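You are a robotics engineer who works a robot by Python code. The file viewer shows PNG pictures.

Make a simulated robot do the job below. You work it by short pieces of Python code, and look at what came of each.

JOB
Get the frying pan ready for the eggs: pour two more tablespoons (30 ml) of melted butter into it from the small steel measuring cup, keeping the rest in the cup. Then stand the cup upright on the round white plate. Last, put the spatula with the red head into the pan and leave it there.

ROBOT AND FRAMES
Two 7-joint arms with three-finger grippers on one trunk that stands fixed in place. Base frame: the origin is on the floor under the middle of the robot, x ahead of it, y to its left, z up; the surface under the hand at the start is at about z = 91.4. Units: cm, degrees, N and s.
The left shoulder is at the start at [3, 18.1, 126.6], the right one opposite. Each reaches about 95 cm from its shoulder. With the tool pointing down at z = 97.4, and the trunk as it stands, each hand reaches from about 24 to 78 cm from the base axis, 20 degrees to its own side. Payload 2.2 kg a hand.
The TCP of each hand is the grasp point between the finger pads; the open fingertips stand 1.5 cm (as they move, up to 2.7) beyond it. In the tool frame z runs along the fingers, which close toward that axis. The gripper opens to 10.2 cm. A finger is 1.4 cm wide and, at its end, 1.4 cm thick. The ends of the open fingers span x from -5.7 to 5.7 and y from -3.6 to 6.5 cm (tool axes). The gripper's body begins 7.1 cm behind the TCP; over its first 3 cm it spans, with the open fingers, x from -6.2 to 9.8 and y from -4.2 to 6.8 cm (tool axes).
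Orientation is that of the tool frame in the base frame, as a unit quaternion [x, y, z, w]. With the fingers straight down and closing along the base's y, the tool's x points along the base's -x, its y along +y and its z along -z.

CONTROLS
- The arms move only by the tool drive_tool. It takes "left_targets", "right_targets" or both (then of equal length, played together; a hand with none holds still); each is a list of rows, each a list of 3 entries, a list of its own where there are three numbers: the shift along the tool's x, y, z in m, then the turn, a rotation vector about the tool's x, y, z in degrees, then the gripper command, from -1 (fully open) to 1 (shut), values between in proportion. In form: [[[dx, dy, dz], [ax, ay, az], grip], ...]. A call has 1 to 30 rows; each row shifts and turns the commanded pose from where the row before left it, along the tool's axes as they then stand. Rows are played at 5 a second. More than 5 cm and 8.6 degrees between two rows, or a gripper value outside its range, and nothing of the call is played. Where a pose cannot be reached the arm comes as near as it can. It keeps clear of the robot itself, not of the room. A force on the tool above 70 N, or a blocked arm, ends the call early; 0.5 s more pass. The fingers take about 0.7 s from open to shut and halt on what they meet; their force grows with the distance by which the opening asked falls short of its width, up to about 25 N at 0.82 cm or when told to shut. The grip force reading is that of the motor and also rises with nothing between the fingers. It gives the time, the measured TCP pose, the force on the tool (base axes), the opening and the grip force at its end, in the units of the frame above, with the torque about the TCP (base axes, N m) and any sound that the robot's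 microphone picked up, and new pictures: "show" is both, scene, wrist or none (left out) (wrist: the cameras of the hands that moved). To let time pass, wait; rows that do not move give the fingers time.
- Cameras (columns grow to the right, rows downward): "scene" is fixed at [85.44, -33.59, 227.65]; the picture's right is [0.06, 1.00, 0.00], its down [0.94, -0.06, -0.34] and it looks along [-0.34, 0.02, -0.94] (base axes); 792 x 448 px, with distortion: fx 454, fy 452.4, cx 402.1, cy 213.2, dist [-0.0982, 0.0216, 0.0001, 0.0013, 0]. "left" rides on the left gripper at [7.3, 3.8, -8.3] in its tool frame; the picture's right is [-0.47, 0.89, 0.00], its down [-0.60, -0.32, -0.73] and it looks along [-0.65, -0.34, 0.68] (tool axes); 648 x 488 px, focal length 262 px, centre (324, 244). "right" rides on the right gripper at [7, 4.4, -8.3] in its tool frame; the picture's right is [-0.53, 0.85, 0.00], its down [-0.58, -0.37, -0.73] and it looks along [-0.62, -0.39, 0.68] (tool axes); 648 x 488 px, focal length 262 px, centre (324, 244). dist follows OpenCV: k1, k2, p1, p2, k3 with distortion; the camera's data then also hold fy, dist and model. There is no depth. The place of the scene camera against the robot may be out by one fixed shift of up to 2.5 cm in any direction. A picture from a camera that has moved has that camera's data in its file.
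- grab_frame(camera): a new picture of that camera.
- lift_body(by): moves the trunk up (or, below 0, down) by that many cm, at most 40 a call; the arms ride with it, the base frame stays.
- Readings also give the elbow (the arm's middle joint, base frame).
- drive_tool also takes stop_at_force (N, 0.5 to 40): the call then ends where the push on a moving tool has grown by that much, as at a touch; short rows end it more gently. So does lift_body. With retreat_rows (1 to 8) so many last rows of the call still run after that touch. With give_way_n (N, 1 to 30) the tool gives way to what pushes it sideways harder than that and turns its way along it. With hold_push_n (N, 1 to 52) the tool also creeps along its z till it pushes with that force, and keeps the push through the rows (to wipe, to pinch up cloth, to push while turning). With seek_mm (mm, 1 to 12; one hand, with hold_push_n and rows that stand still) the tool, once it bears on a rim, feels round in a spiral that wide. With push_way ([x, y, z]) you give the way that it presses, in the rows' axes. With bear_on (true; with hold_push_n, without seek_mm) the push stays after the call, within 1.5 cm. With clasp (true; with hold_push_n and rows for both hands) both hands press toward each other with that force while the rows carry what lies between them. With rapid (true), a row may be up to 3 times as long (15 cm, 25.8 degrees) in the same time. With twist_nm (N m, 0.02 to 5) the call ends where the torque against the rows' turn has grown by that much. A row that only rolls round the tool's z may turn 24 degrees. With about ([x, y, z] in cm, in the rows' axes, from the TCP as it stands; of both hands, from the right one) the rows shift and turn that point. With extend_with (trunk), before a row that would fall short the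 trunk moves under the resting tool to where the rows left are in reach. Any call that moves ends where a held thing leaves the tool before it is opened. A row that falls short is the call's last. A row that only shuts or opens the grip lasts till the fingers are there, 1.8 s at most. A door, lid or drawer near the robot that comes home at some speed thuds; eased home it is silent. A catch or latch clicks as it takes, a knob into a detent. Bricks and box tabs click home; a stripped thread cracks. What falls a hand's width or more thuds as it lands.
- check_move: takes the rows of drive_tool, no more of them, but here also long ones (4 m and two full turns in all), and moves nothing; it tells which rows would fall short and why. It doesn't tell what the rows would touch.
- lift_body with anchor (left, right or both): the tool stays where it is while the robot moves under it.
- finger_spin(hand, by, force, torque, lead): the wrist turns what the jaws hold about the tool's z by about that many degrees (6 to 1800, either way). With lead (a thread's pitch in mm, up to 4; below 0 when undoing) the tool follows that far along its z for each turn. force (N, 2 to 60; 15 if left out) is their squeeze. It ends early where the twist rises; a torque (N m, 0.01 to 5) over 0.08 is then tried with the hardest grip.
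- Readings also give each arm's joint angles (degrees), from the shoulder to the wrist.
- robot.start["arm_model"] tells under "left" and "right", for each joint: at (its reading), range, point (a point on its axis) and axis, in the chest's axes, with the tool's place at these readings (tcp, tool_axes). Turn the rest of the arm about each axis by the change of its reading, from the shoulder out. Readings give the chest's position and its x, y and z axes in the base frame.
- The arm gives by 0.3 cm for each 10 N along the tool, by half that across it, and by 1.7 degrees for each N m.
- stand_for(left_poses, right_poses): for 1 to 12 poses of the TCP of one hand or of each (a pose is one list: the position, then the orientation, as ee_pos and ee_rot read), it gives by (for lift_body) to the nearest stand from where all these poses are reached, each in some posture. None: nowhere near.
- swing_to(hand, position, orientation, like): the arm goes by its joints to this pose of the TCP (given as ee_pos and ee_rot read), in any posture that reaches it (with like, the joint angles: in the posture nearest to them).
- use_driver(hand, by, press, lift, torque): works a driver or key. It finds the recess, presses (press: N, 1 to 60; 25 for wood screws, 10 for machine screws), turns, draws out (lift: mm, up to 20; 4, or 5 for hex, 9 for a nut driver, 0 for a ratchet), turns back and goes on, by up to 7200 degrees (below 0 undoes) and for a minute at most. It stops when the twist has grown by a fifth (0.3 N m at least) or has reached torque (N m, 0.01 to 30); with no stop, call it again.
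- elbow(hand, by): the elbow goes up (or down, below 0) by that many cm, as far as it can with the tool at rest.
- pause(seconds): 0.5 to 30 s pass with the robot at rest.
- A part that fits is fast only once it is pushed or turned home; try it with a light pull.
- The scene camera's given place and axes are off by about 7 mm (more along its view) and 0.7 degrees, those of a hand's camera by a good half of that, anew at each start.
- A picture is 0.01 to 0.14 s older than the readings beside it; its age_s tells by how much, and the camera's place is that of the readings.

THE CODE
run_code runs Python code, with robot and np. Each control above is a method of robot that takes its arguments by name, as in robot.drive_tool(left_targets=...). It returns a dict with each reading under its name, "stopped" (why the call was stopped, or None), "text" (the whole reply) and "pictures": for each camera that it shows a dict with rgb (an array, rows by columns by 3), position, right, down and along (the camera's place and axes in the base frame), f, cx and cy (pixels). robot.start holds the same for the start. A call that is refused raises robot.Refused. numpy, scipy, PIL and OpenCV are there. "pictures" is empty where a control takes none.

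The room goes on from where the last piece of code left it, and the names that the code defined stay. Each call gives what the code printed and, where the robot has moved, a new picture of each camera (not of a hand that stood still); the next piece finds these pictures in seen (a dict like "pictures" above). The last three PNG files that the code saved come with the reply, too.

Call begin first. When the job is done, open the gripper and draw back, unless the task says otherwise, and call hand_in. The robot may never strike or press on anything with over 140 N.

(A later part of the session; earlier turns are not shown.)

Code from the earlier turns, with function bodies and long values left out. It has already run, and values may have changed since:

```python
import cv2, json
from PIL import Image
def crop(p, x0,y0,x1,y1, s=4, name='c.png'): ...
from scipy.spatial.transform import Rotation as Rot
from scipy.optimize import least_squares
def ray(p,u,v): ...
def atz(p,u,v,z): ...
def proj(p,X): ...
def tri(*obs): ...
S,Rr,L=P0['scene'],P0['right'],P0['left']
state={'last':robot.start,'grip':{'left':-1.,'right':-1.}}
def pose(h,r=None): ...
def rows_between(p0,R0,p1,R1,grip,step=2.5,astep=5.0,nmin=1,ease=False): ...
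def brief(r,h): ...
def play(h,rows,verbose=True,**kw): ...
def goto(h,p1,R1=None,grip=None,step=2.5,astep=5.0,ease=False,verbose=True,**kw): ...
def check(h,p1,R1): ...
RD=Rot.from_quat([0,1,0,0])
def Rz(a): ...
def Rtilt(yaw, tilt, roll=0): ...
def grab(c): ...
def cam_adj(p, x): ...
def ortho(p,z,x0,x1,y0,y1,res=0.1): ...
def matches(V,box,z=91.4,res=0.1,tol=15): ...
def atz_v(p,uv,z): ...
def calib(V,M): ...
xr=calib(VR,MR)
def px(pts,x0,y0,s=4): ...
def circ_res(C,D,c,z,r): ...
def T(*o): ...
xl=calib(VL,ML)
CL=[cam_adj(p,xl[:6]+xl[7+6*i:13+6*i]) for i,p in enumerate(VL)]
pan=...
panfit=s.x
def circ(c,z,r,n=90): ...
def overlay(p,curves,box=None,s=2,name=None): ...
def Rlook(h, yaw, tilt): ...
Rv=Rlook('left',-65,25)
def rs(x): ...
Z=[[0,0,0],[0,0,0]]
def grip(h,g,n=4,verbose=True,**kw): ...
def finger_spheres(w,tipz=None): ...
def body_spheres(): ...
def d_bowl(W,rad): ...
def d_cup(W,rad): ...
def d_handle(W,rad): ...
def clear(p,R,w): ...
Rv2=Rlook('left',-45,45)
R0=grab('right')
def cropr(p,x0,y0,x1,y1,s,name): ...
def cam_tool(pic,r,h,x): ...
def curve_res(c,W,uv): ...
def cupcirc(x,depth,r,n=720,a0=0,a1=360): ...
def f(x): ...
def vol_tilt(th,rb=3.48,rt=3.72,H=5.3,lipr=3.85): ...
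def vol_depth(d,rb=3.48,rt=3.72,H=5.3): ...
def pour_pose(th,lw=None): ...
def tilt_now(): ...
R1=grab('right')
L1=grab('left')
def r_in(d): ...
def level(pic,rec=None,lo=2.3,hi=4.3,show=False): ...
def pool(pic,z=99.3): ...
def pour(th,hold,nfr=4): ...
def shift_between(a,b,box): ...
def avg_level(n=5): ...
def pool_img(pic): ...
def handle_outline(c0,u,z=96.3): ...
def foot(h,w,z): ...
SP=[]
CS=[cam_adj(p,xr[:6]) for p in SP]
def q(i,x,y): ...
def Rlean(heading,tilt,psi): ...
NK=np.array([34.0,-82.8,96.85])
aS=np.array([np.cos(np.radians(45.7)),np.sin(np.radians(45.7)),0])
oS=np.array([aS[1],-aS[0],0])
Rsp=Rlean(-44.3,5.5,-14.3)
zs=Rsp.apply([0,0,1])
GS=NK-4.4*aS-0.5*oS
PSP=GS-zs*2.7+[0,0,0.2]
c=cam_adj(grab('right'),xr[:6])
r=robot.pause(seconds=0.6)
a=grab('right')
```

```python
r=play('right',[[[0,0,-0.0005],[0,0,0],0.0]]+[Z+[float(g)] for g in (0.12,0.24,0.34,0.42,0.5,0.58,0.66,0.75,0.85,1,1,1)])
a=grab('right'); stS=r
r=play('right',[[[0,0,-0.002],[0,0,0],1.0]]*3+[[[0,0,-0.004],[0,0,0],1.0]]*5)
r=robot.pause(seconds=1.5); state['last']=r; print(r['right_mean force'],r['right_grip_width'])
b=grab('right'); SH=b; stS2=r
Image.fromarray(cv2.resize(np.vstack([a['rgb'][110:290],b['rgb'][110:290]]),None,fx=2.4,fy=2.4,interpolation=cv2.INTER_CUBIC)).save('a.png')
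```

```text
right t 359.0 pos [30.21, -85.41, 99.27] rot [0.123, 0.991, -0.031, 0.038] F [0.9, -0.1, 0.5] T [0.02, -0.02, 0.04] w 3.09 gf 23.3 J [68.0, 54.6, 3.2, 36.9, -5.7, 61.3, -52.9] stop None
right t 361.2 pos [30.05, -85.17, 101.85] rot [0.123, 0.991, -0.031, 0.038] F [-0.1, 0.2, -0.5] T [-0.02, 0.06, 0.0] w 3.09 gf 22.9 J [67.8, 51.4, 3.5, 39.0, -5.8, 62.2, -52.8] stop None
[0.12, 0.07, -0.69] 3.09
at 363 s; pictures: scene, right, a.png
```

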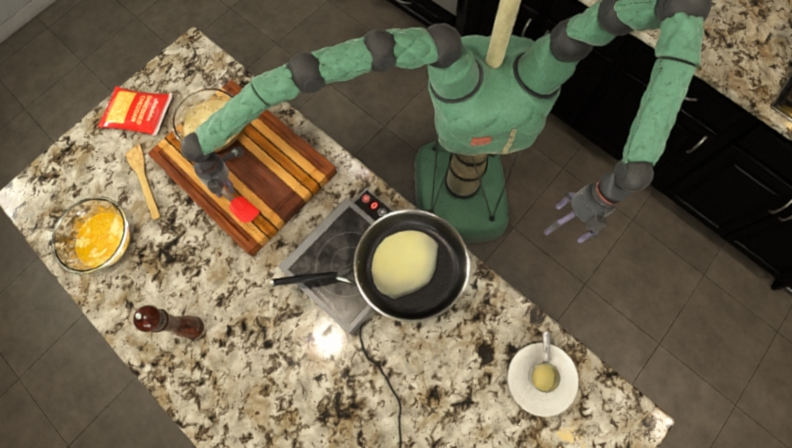

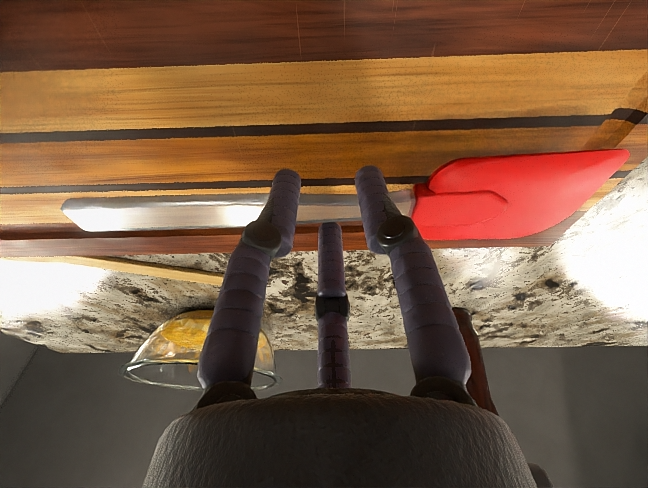

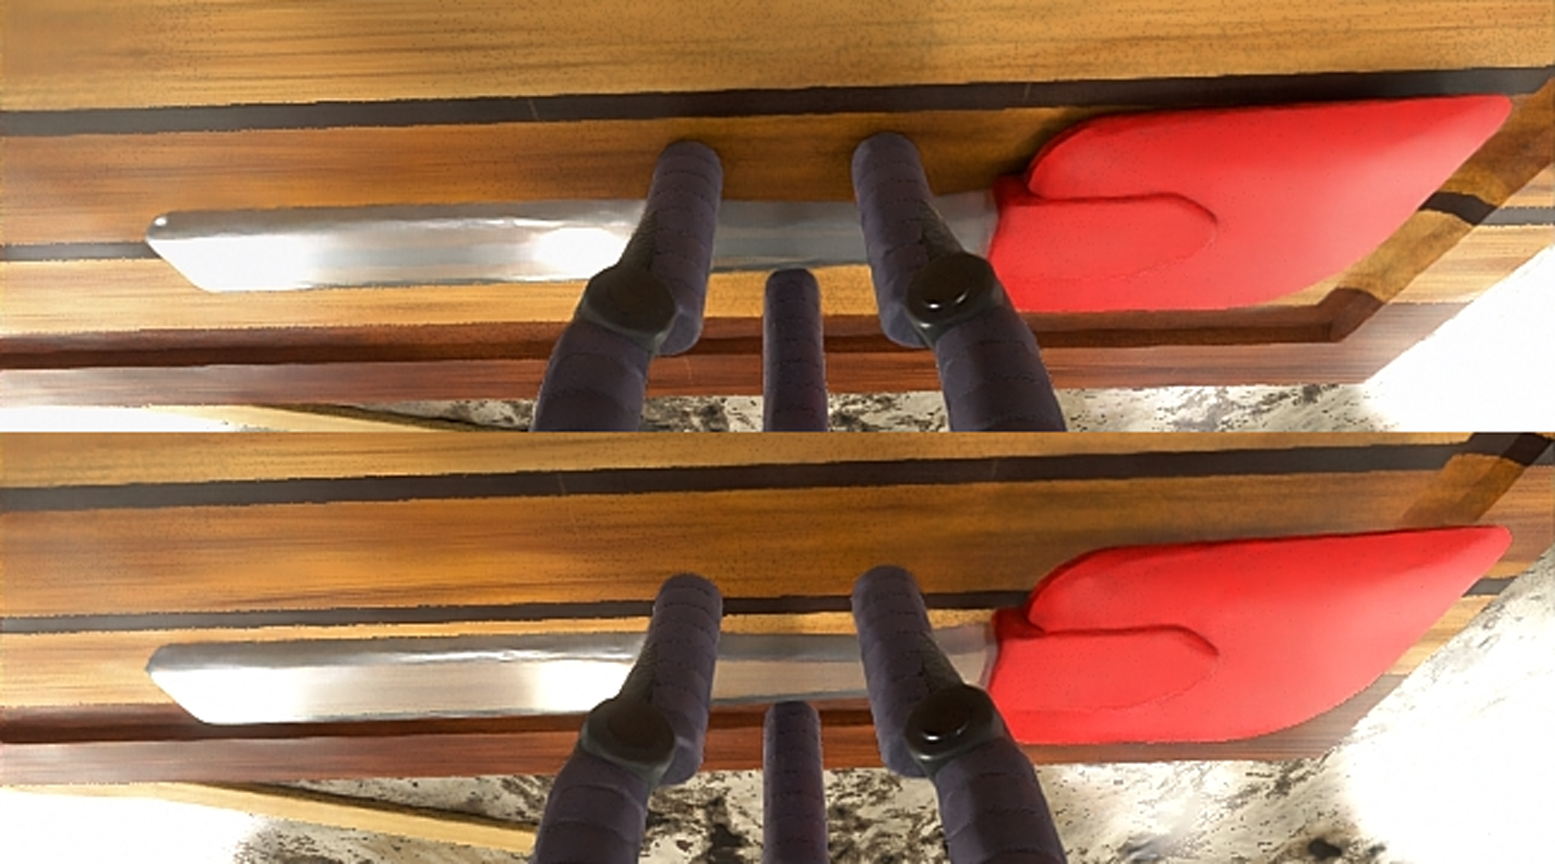

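```python
p,R=pose('right',stS)
def sp_pt(a,o,z): 
    w=NK+a*aS+o*oS; w[2]=z; return R.inv().apply(w-p)
SPT=dict(tip=sp_pt(9.1,0,96.6),tipL=sp_pt(9.0,-2.5,96.6),headmid=sp_pt(4,0,96.38),neck=sp_pt(0,0.1,96.38),end=sp_pt(-18.5,0,96.4))
Rgrasp=R
r=goto('right',[32.5,-81,109],Rsp,step=1.5,ease=True)
r=goto('right',[36,-70,118],Rsp,step=2,ease=True)
cL1=cam_adj(L1,xl[:6]); cR1=cam_adj(R1,xr[:6]); cR0=cam_adj(R0,xr[:6])
def pxr(pts,x1,y1,s): return np.array([x1,y1])-np.array(pts,float)/s-0.5
panD={0:pxr([(32,795),(80,730),(250,655),(420,620),(700,606),(900,620),(1040,648)],480,340,4),
1:np.array([(17,0),(35,90),(80,175),(150,247),(240,286),(420,268),(520,188),(565,90),(584,10)],float),
2:np.array([(92,10),(103,100),(140,170),(530,150),(566,70),(581,5)],float),3:pan[5],4:pan[4],5:pan[0]}
CP=[cL1,cR1,cR0,CL[5],CL[4],CL[0]]
s=least_squares(lambda x:circ_res(CP,panD,x[:2],x[2],x[3]),panfit,loss='soft_l1'); print('pan',s.x,np.std(s.fun)); panfit2=s.x
poolD={0:pxr([(481,885),(540,822),(620,800),(700,794),(800,808),(880,845),(925,900),(870,952),(540,958)],480,340,4),1:np.array([(226,135),(232,98),(255,76),(285,68),(320,72),(352,90),(372,120)],float)}
s=least_squares(lambda x:circ_res(CP,poolD,x[:2],x[2],x[3]),[57,-31,99.4,6]); print('pool',s.x,np.std(s.fun))
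overlay(cL1,[circ(panfit2,panfit2[2],panfit2[3],200),circ(s.x,s.x[2],s.x[3])],(140,20,500,220),4,'a.png');
```

```text
right t 365.4 pos [32.62, -81.17, 109.1] rot [0.123, 0.991, -0.028, 0.037] F [0.3, 0.0, 0.0] T [-0.03, 0.01, 0.01] w 3.09 gf 22.4 J [63.5, 38.1, 6.6, 50.1, -7.6, 62.0, -47.9] stop None
right t 368.6 pos [35.98, -69.95, 117.92] rot [0.127, 0.991, -0.029, 0.037] F [0.7, 0.3, 0.1] T [0.02, -0.03, 0.02] w 3.09 gf 23.1 J [53.5, 16.4, 12.4, 70.7, -12.5, 59.2, -35.2] stop None
pan [ 57.84 -29.94 104.19  15.83] 2.246525680892104
pool [ 57.25 -31.41  98.94   6.47] 1.1671600790615821
at 369 s; pictures: scene, right, a.png
```

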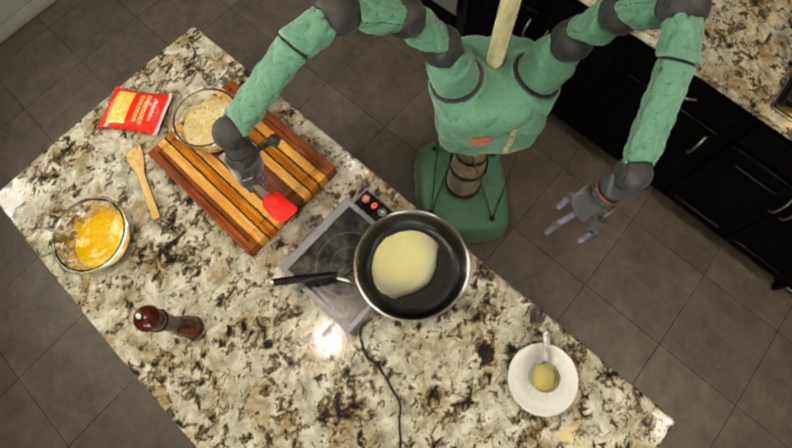

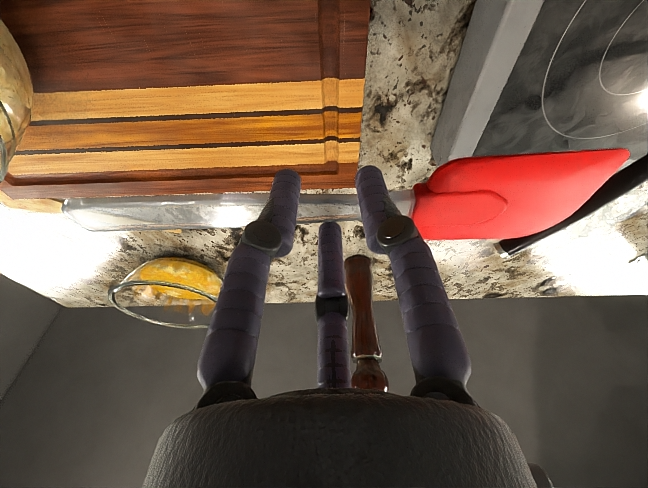

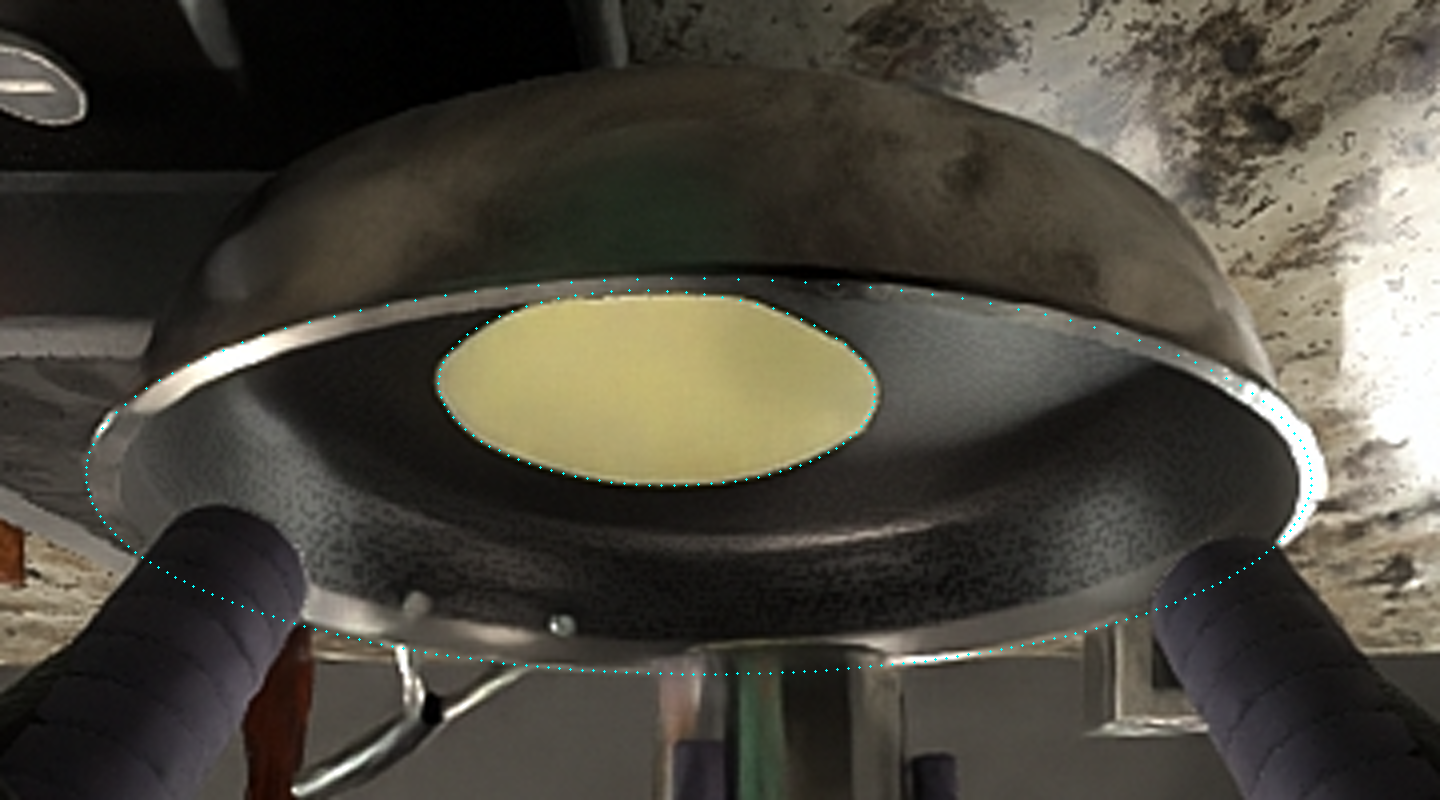

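```python
r=goto('left',[46,-2,116],Rv2)
r=goto('left',[43,-13,113.5],Rv2,step=1.5)
PC=np.array([57.9,-29.8,0])
def lay_pose(pitch,tipz,along=6.5):
    R=Rot.from_rotvec(-oS*np.radians(pitch))*Rgrasp
    tipw=PC+along*aS; tipw[2]=tipz
    return tipw-R.apply(SPT['tip']),R
pp,RR=lay_pose(13.3,98.9); print(pp,{k:pp+RR.apply(v) for k,v in SPT.items()})
print(check('right',pp,RR))
r=goto('right',[49,-44,119],Rsp,step=2.5,ease=True)
r=goto('right',*lay_pose(13.3,107),step=1.8,astep=3,ease=True)
r=goto('right',*lay_pose(13.3,101.2),step=0.6,stop_at_force=3)
def sp_world():
    p,R=pose('right'); return {k:p+R.apply(v) for k,v in SPT.items()}
print(sp_world())
b=cam_adj(grab('left'),xl[:6]); im=overlay(b,[np.array(list(sp_world().values()))],(140,40,500,300),4); Image.fromarray(im[::-1,::-1]).save('a.png')
```

```text
left t 371.2 pos [45.91, -1.86, 115.95] rot [0.14, 0.913, -0.227, 0.308] F [0.8, -0.7, -0.3] T [-0.02, 0.01, -0.02] w 10.0 gf 0.1 J [-17.4, -19.0, 63.4, 100.2, 60.1, 4.6, -64.6] stop None
left t 373.5 pos [43.19, -13.08, 113.39] rot [0.14, 0.913, -0.225, 0.31] F [0.1, 0.1, -0.1] T [-0.01, 0.0, 0.01] w 10.0 gf 0.1 J [-34.2, -15.8, 77.7, 87.0, 69.7, -5.8, -60.3] stop None
[ 52.98 -33.57 104.63] {'tip': array([ 62.44, -25.15,  98.9 ]), 'tipL': array([ 60.58, -23.47,  98.92]), 'headmid': array([ 58.94, -28.74,  99.86]), 'neck': array([ 56.29, -31.59, 100.78]), 'end': array([ 43.65, -44.4 , 105.05])}
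every row is in reach
right t 378.1 pos [48.97, -44.08, 119.03] rot [0.123, 0.991, -0.029, 0.04] F [0.0, 0.1, -1.0] T [0.01, 0.02, 0.01] w 3.09 gf 22.7 J [21.7, 6.5, 21.8, 86.2, -25.5, 54.6, 4.6] stop None
right t 381.4 pos [52.99, -33.5, 112.74] rot [0.117, 0.985, -0.123, -0.03] F [-0.2, -0.4, -0.1] T [-0.01, -0.03, -0.03] w 3.09 gf 23.4 J [7.1, 18.6, 26.7, 80.8, -39.6, 61.7, 29.1] stop None
right t 384.3 pos [52.99, -33.61, 106.82] rot [0.117, 0.985, -0.123, -0.03] F [-0.1, 0.1, 0.0] T [0.02, 0.0, 0.0] w 3.09 gf 22.7 J [9.4, 22.4, 29.6, 80.0, -42.5, 56.1, 32.1] stop None
{'tip': array([ 62.48, -25.2 , 101.13]), 'tipL': array([ 60.62, -23.52, 101.14]), 'headmid': array([ 58.97, -28.78, 102.07]), 'neck': array([ 56.32, -31.64, 102.98]), 'end': array([ 43.65, -44.44, 107.21])}
at 384 s; pictures: scene, right, left, a.png
```

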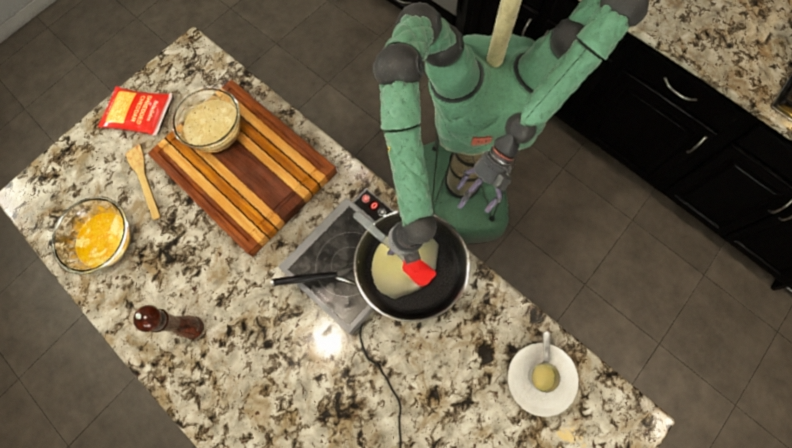

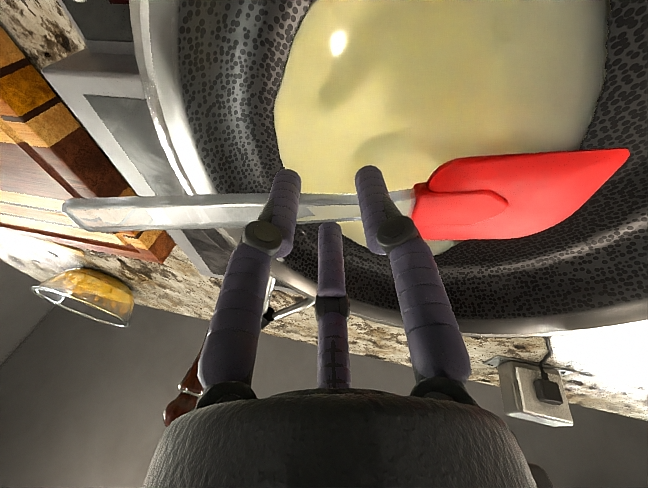

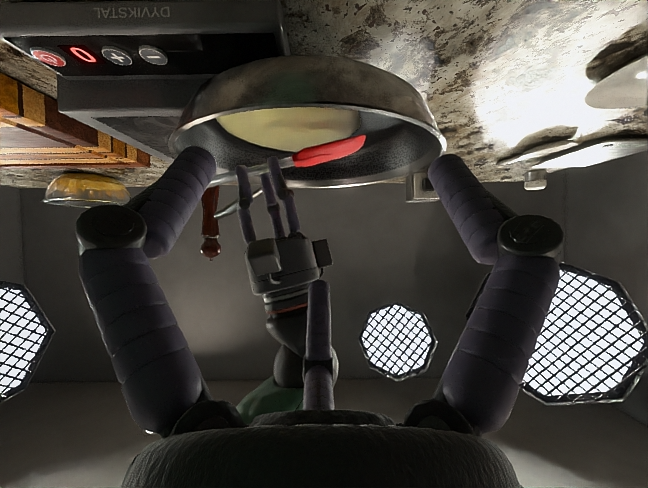

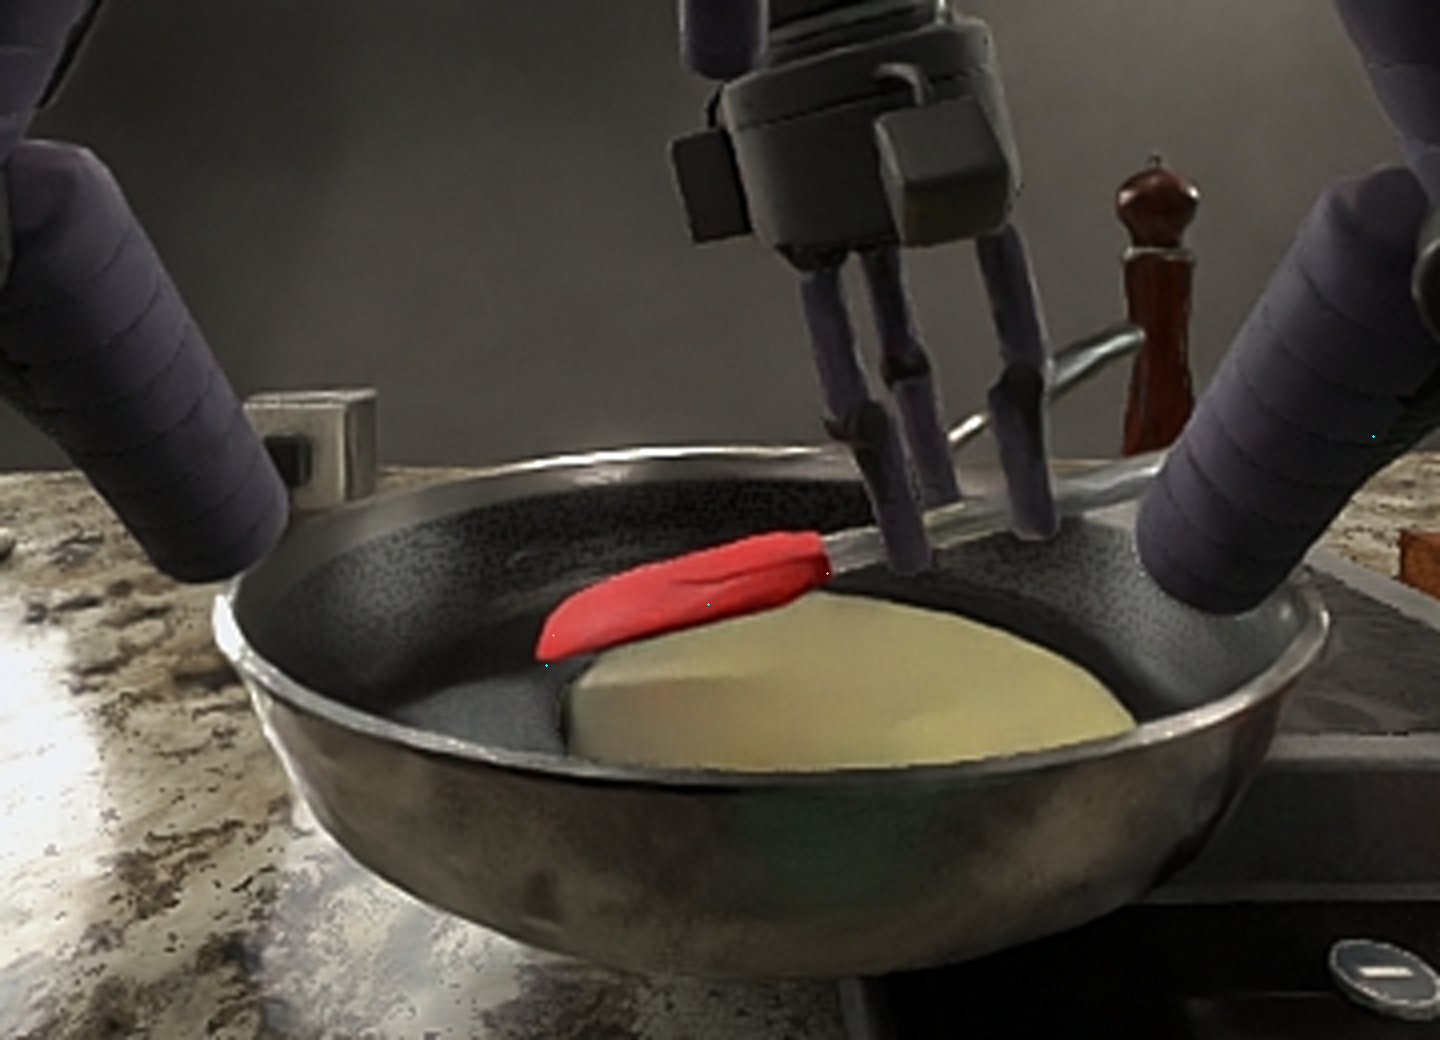

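```python
p,R=pose('right'); dn=R.inv().apply([0,0,-0.001])
r=play('right',[[(3*dn).tolist(),[0,0,0],1.0]]*4+[[dn.tolist(),[0,0,0],1.0]]*12,stop_at_force=1.8)
r=robot.pause(seconds=1.5); state['last']=r; print(r['right_mean force'],r['right_torque'],sp_world())
b=grab('left'); cropr(b,140,40,500,300,4,'a.png')
a=grab('right'); Image.fromarray(cv2.resize(np.vstack([SH['rgb'][110:290],a['rgb'][110:290]]),None,fx=2.4,fy=2.4,interpolation=cv2.INTER_CUBIC)).save('b.png')
```

```text
right t 387.5 pos [53.09, -33.59, 104.99] rot [0.117, 0.985, -0.124, -0.032] F [-0.2, 0.2, -1.5] T [-0.02, 0.0, 0.02] w 3.09 gf 22.8 J [10.1, 24.0, 30.4, 79.4, -43.6, 54.8, 33.0] stop stopped in row 14 (right hand): the force on the tool changed by as much as was asked; the commanded pose now lies on the row's line, as far along as the tool got
[0.48, 0.17, 0.02] [-0.04, 0.02, 0.03] {'tip': array([ 62.46, -25.16,  99.3 ]), 'tipL': array([ 60.6 , -23.48,  99.32]), 'headmid': array([ 58.95, -28.74, 100.28]), 'neck': array([ 56.3 , -31.59, 101.21]), 'end': array([ 43.65, -44.38, 105.54])}
at 389 s; pictures: scene, right, a.png, b.png
```

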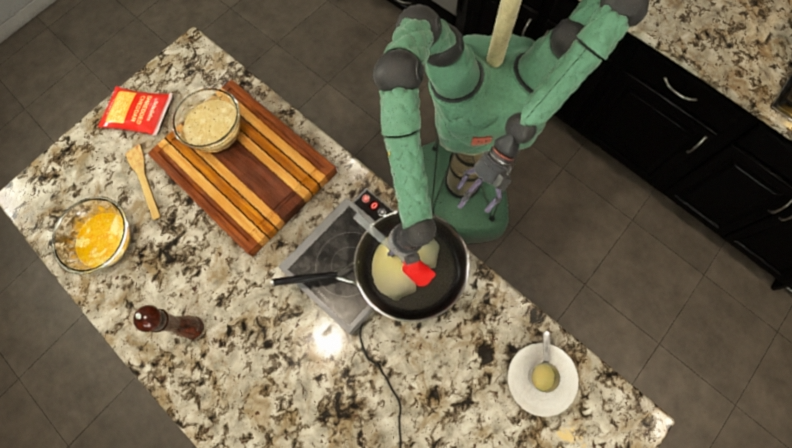

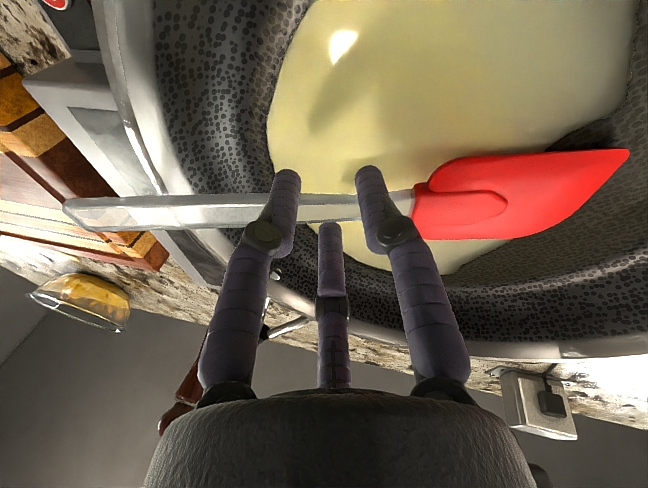

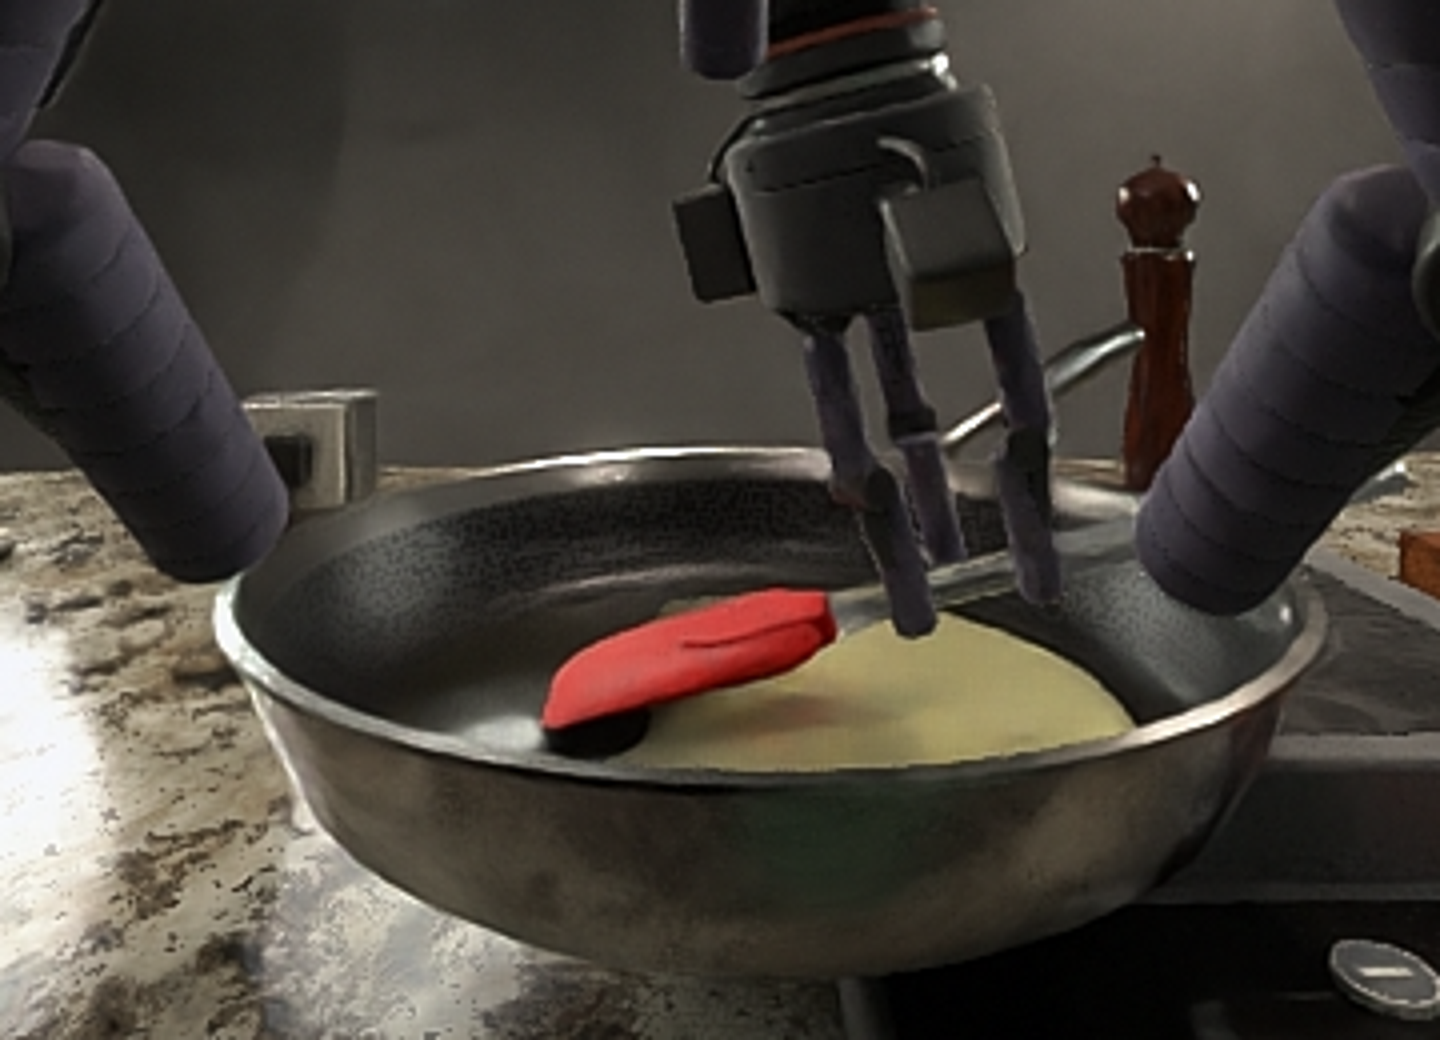

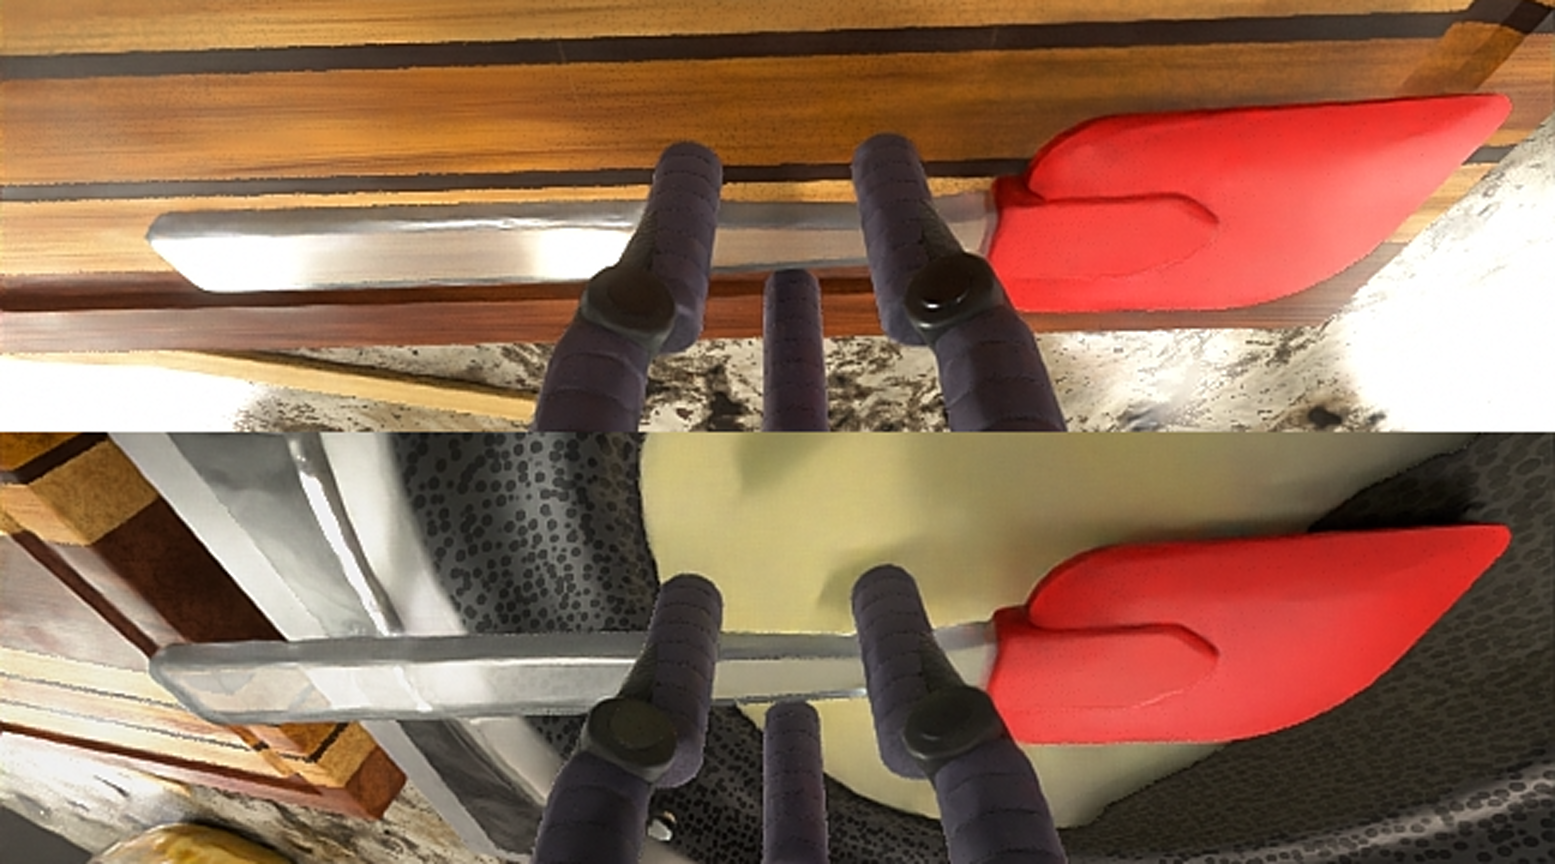

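```python
p,R=pose('right'); piv=PC-15.4*aS; piv[2]=104.3
dR=Rot.from_rotvec(-oS*np.radians(1.0))
r=play('right',rows_between(p,R,piv+dR.apply(p-piv),dR*R,1.0,step=0.05,astep=0.25))
r=play('right',[Z+[float(g)] for g in (0.5,0.42,0.36,0.3,0.22,0.12,0.0,-0.1,-0.1,-0.1)])
a=grab('right'); b=grab('left')
r=play('right',[[[0,0,-0.004],[0,0,0],-0.1]]*4+[[[0,0,-0.012],[0,0,0],-0.1]]*8)
r=robot.pause(seconds=2); state['last']=r
cropr(b,140,40,500,300,4,'a.png'); cropr(grab('left'),140,40,500,300,4,'b.png')
```

```text
right t 390.6 pos [52.9, -33.83, 104.9] rot [0.116, 0.984, -0.128, -0.038] F [0.2, 0.9, 0.8] T [-0.09, 0.12, -0.03] w 3.09 gf 22.9 J [10.0, 24.5, 30.3, 79.0, -43.8, 55.5, 33.2] stop None
right t 394.2 pos [52.96, -33.78, 104.84] rot [0.116, 0.984, -0.133, -0.039] F [0.1, 0.3, -0.6] T [0.02, 0.02, 0.03] w 5.44 gf 0.0 J [9.9, 24.7, 30.4, 78.8, -44.3, 55.8, 33.6] stop None
right t 397.1 pos [54.19, -30.73, 115.6] rot [0.116, 0.984, -0.133, -0.039] F [0.1, 0.5, -0.5] T [0.02, 0.0, 0.02] w 5.44 gf 0.0 J [2.9, 19.8, 25.2, 78.1, -38.3, 67.5, 30.2] stop None
at 399 s; pictures: scene, right, a.png, b.png
```

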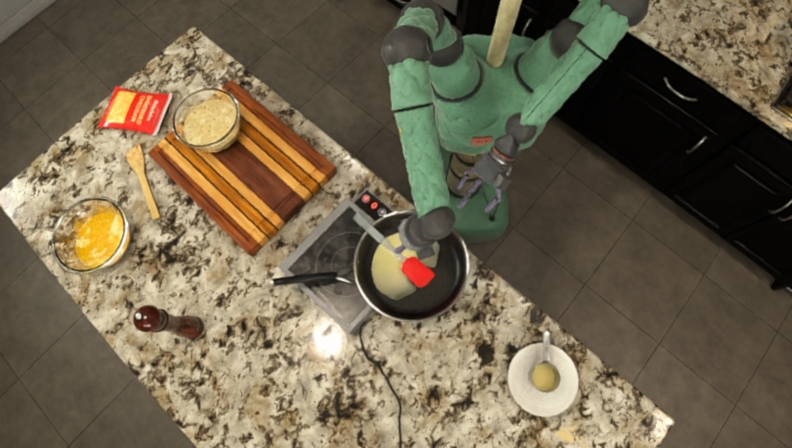

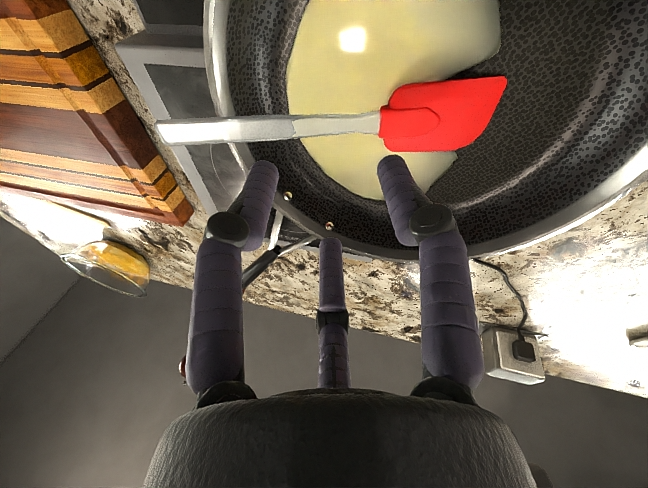

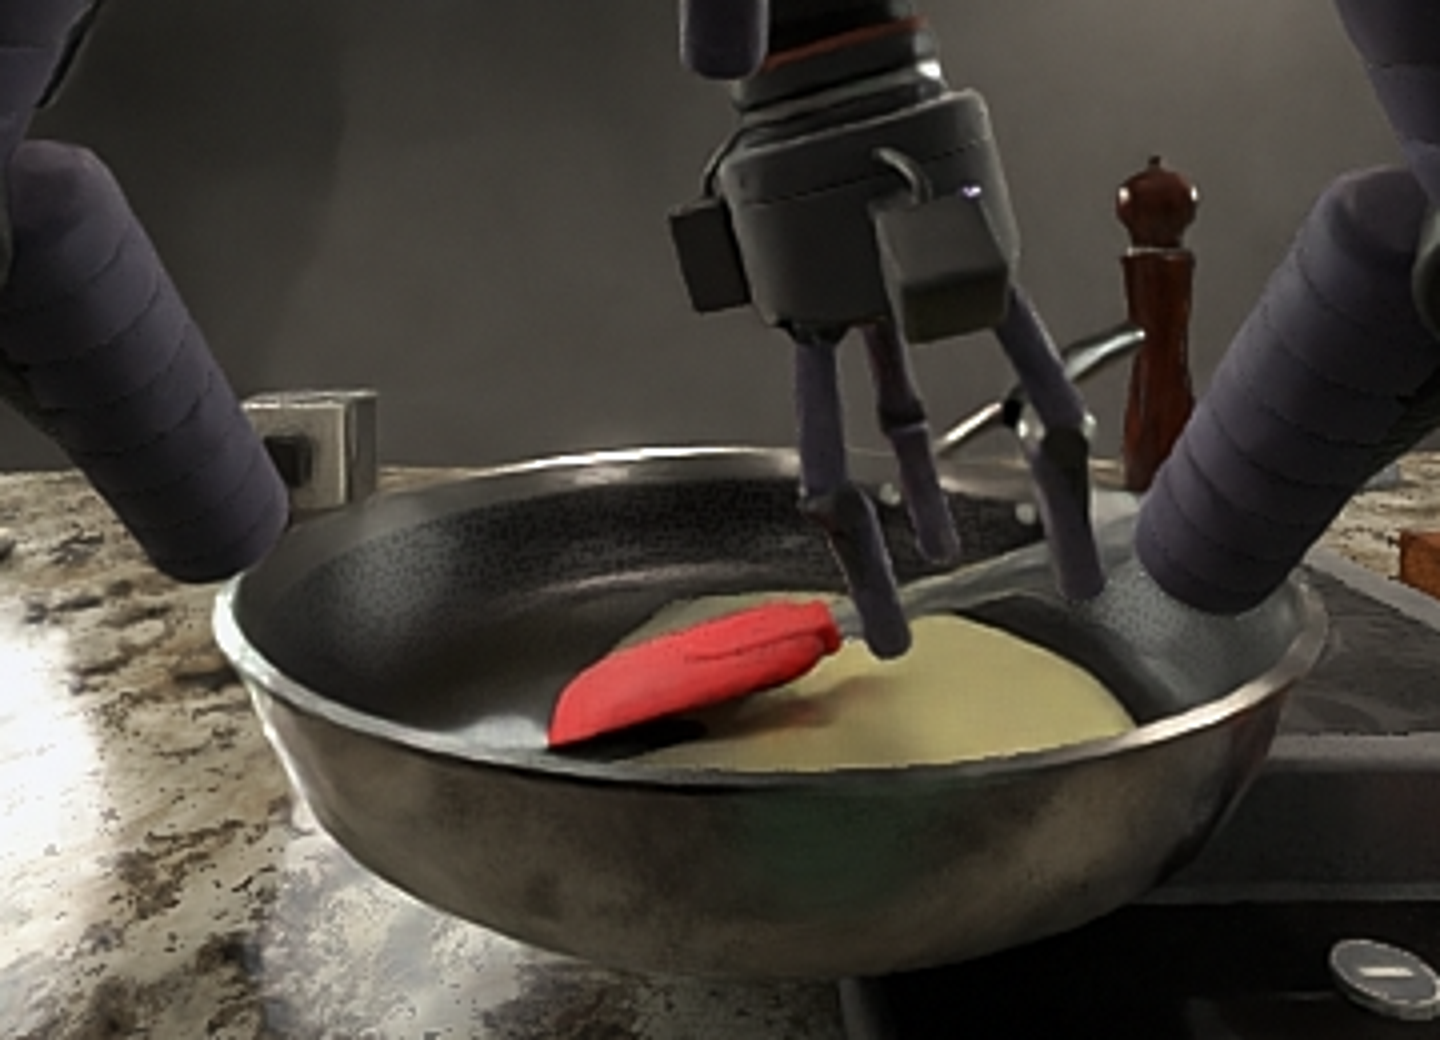

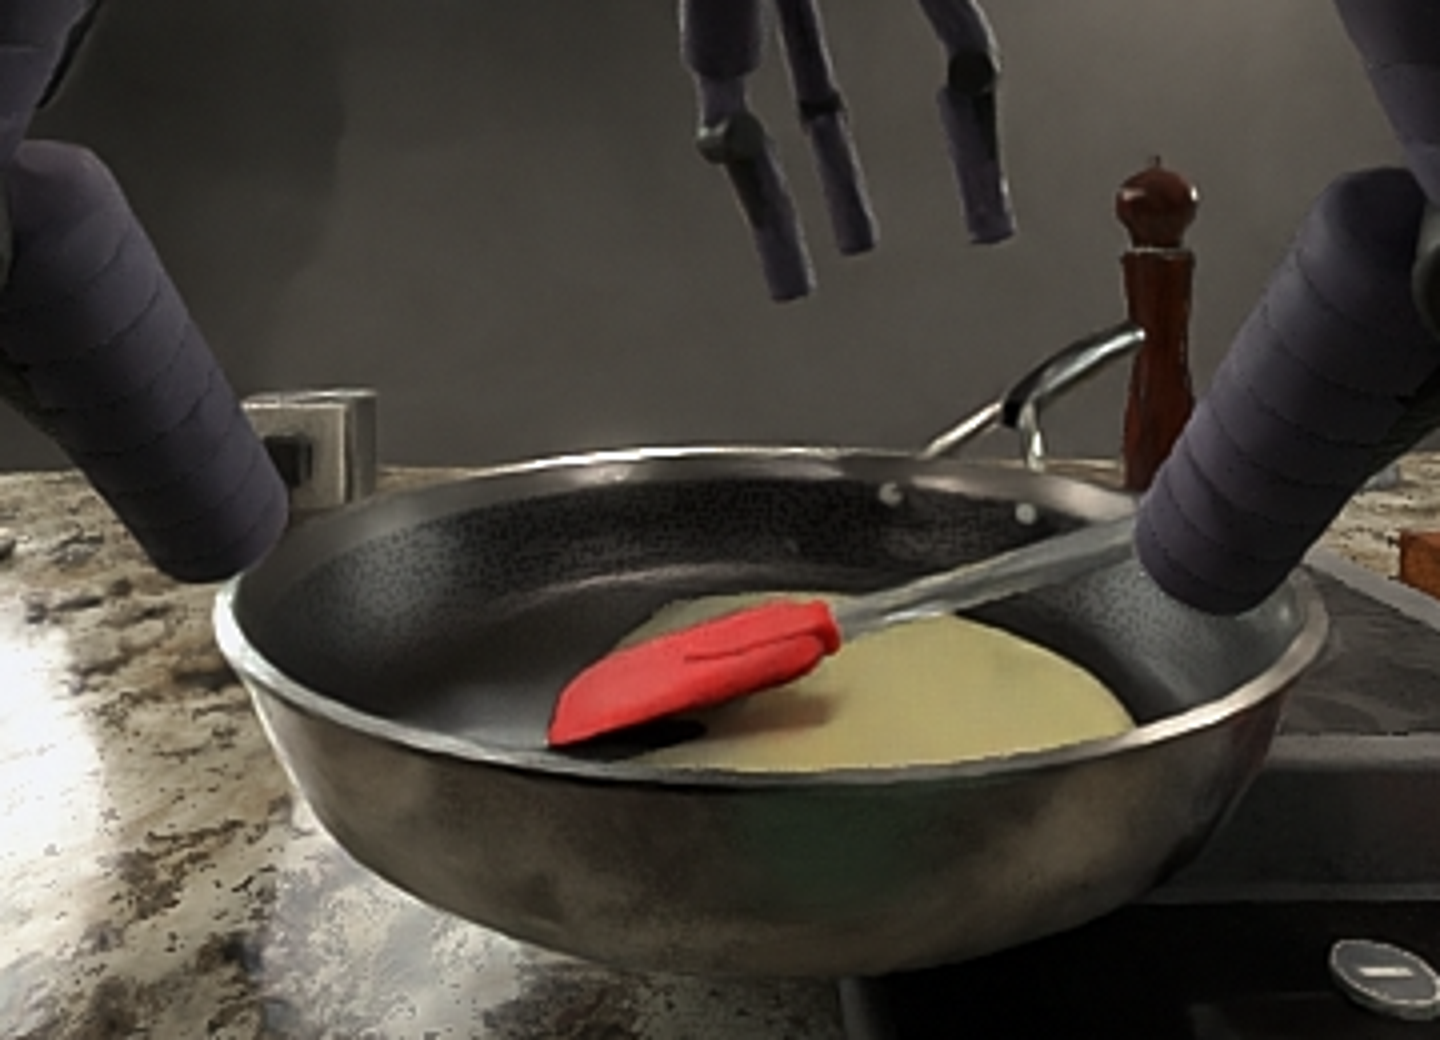

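```python
r=goto('left',[46,4,122],Rv)
r=goto('left',[45,22,128],RD,astep=7)
r=goto('right',[50,-36,128],RD,grip=-1)
r=goto('right',[22,-56,131],RD)
r=robot.pause(seconds=3); state['last']=r
F=grab('scene')
Image.fromarray(cv2.resize(np.vstack([S['rgb'][60:448,30:690],F['rgb'][60:448,30:690]]),None,fx=2,fy=2,interpolation=cv2.INTER_CUBIC)).save('a.png')
for n,box in dict(bowl=(172,100,215,152),board=(150,145,195,200),eggs=(52,195,132,275),mill=(132,303,206,342),panhandle=(270,272,345,290),hob=(300,285,365,335),plate=(506,385,580,418),bag=(100,86,170,136)).items(): print(n,shift_between(S,F,box))
```

```text
left t 404.5 pos [46.12, 3.94, 122.0] rot [0.315, 0.924, -0.156, 0.149] F [-0.8, 0.2, 0.0] T [0.05, 0.03, -0.02] w 10.0 gf 0.1 J [-15.1, 16.7, -3.2, 122.6, -0.1, 33.2, -24.3] stop None
left t 406.6 pos [44.87, 22.01, 127.9] rot [0.0, 1.0, -0.001, -0.001] F [0.4, 0.3, 0.0] T [-0.03, 0.02, 0.02] w 10.0 gf 0.1 J [-6.2, 12.5, -7.8, 113.3, -21.8, 65.8, 16.1] stop None
right t 408.4 pos [50.0, -36.05, 127.91] rot [-0.001, 1.0, 0.002, 0.003] F [0.9, 0.3, -0.5] T [0.02, 0.01, 0.01] w 9.99 gf 0.0 J [10.5, 6.1, 17.4, 82.0, -20.6, 71.4, -4.5] stop None
right t 411.8 pos [22.02, -56.15, 131.17] rot [0.001, 1.0, 0.0, 0.001] F [-0.4, -0.8, -0.3] T [0.0, -0.02, 0.0] w 9.99 gf 0.0 J [54.5, -16.6, 13.7, 96.5, -12.1, 70.1, -52.1] stop None
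bowl (array([-0.03, -0.01], dtype=float32), 0.99)
board (array([ 0.  , -0.02], dtype=float32), 1.0)
eggs (array([0., 0.], dtype=float32), 1.0)
mill (array([-0.03, -0.02], dtype=float32), 1.0)
panhandle (array([0.02, 0.02], dtype=float32), 0.99)
hob (array([0.04, 0.08], dtype=float32), 1.0)
plate (array([0.24, 0.98], dtype=float32), 0.85)
bag (array([-0.03,  0.02], dtype=float32), 1.0)
at 415 s; pictures: scene, right, left, a.png
```

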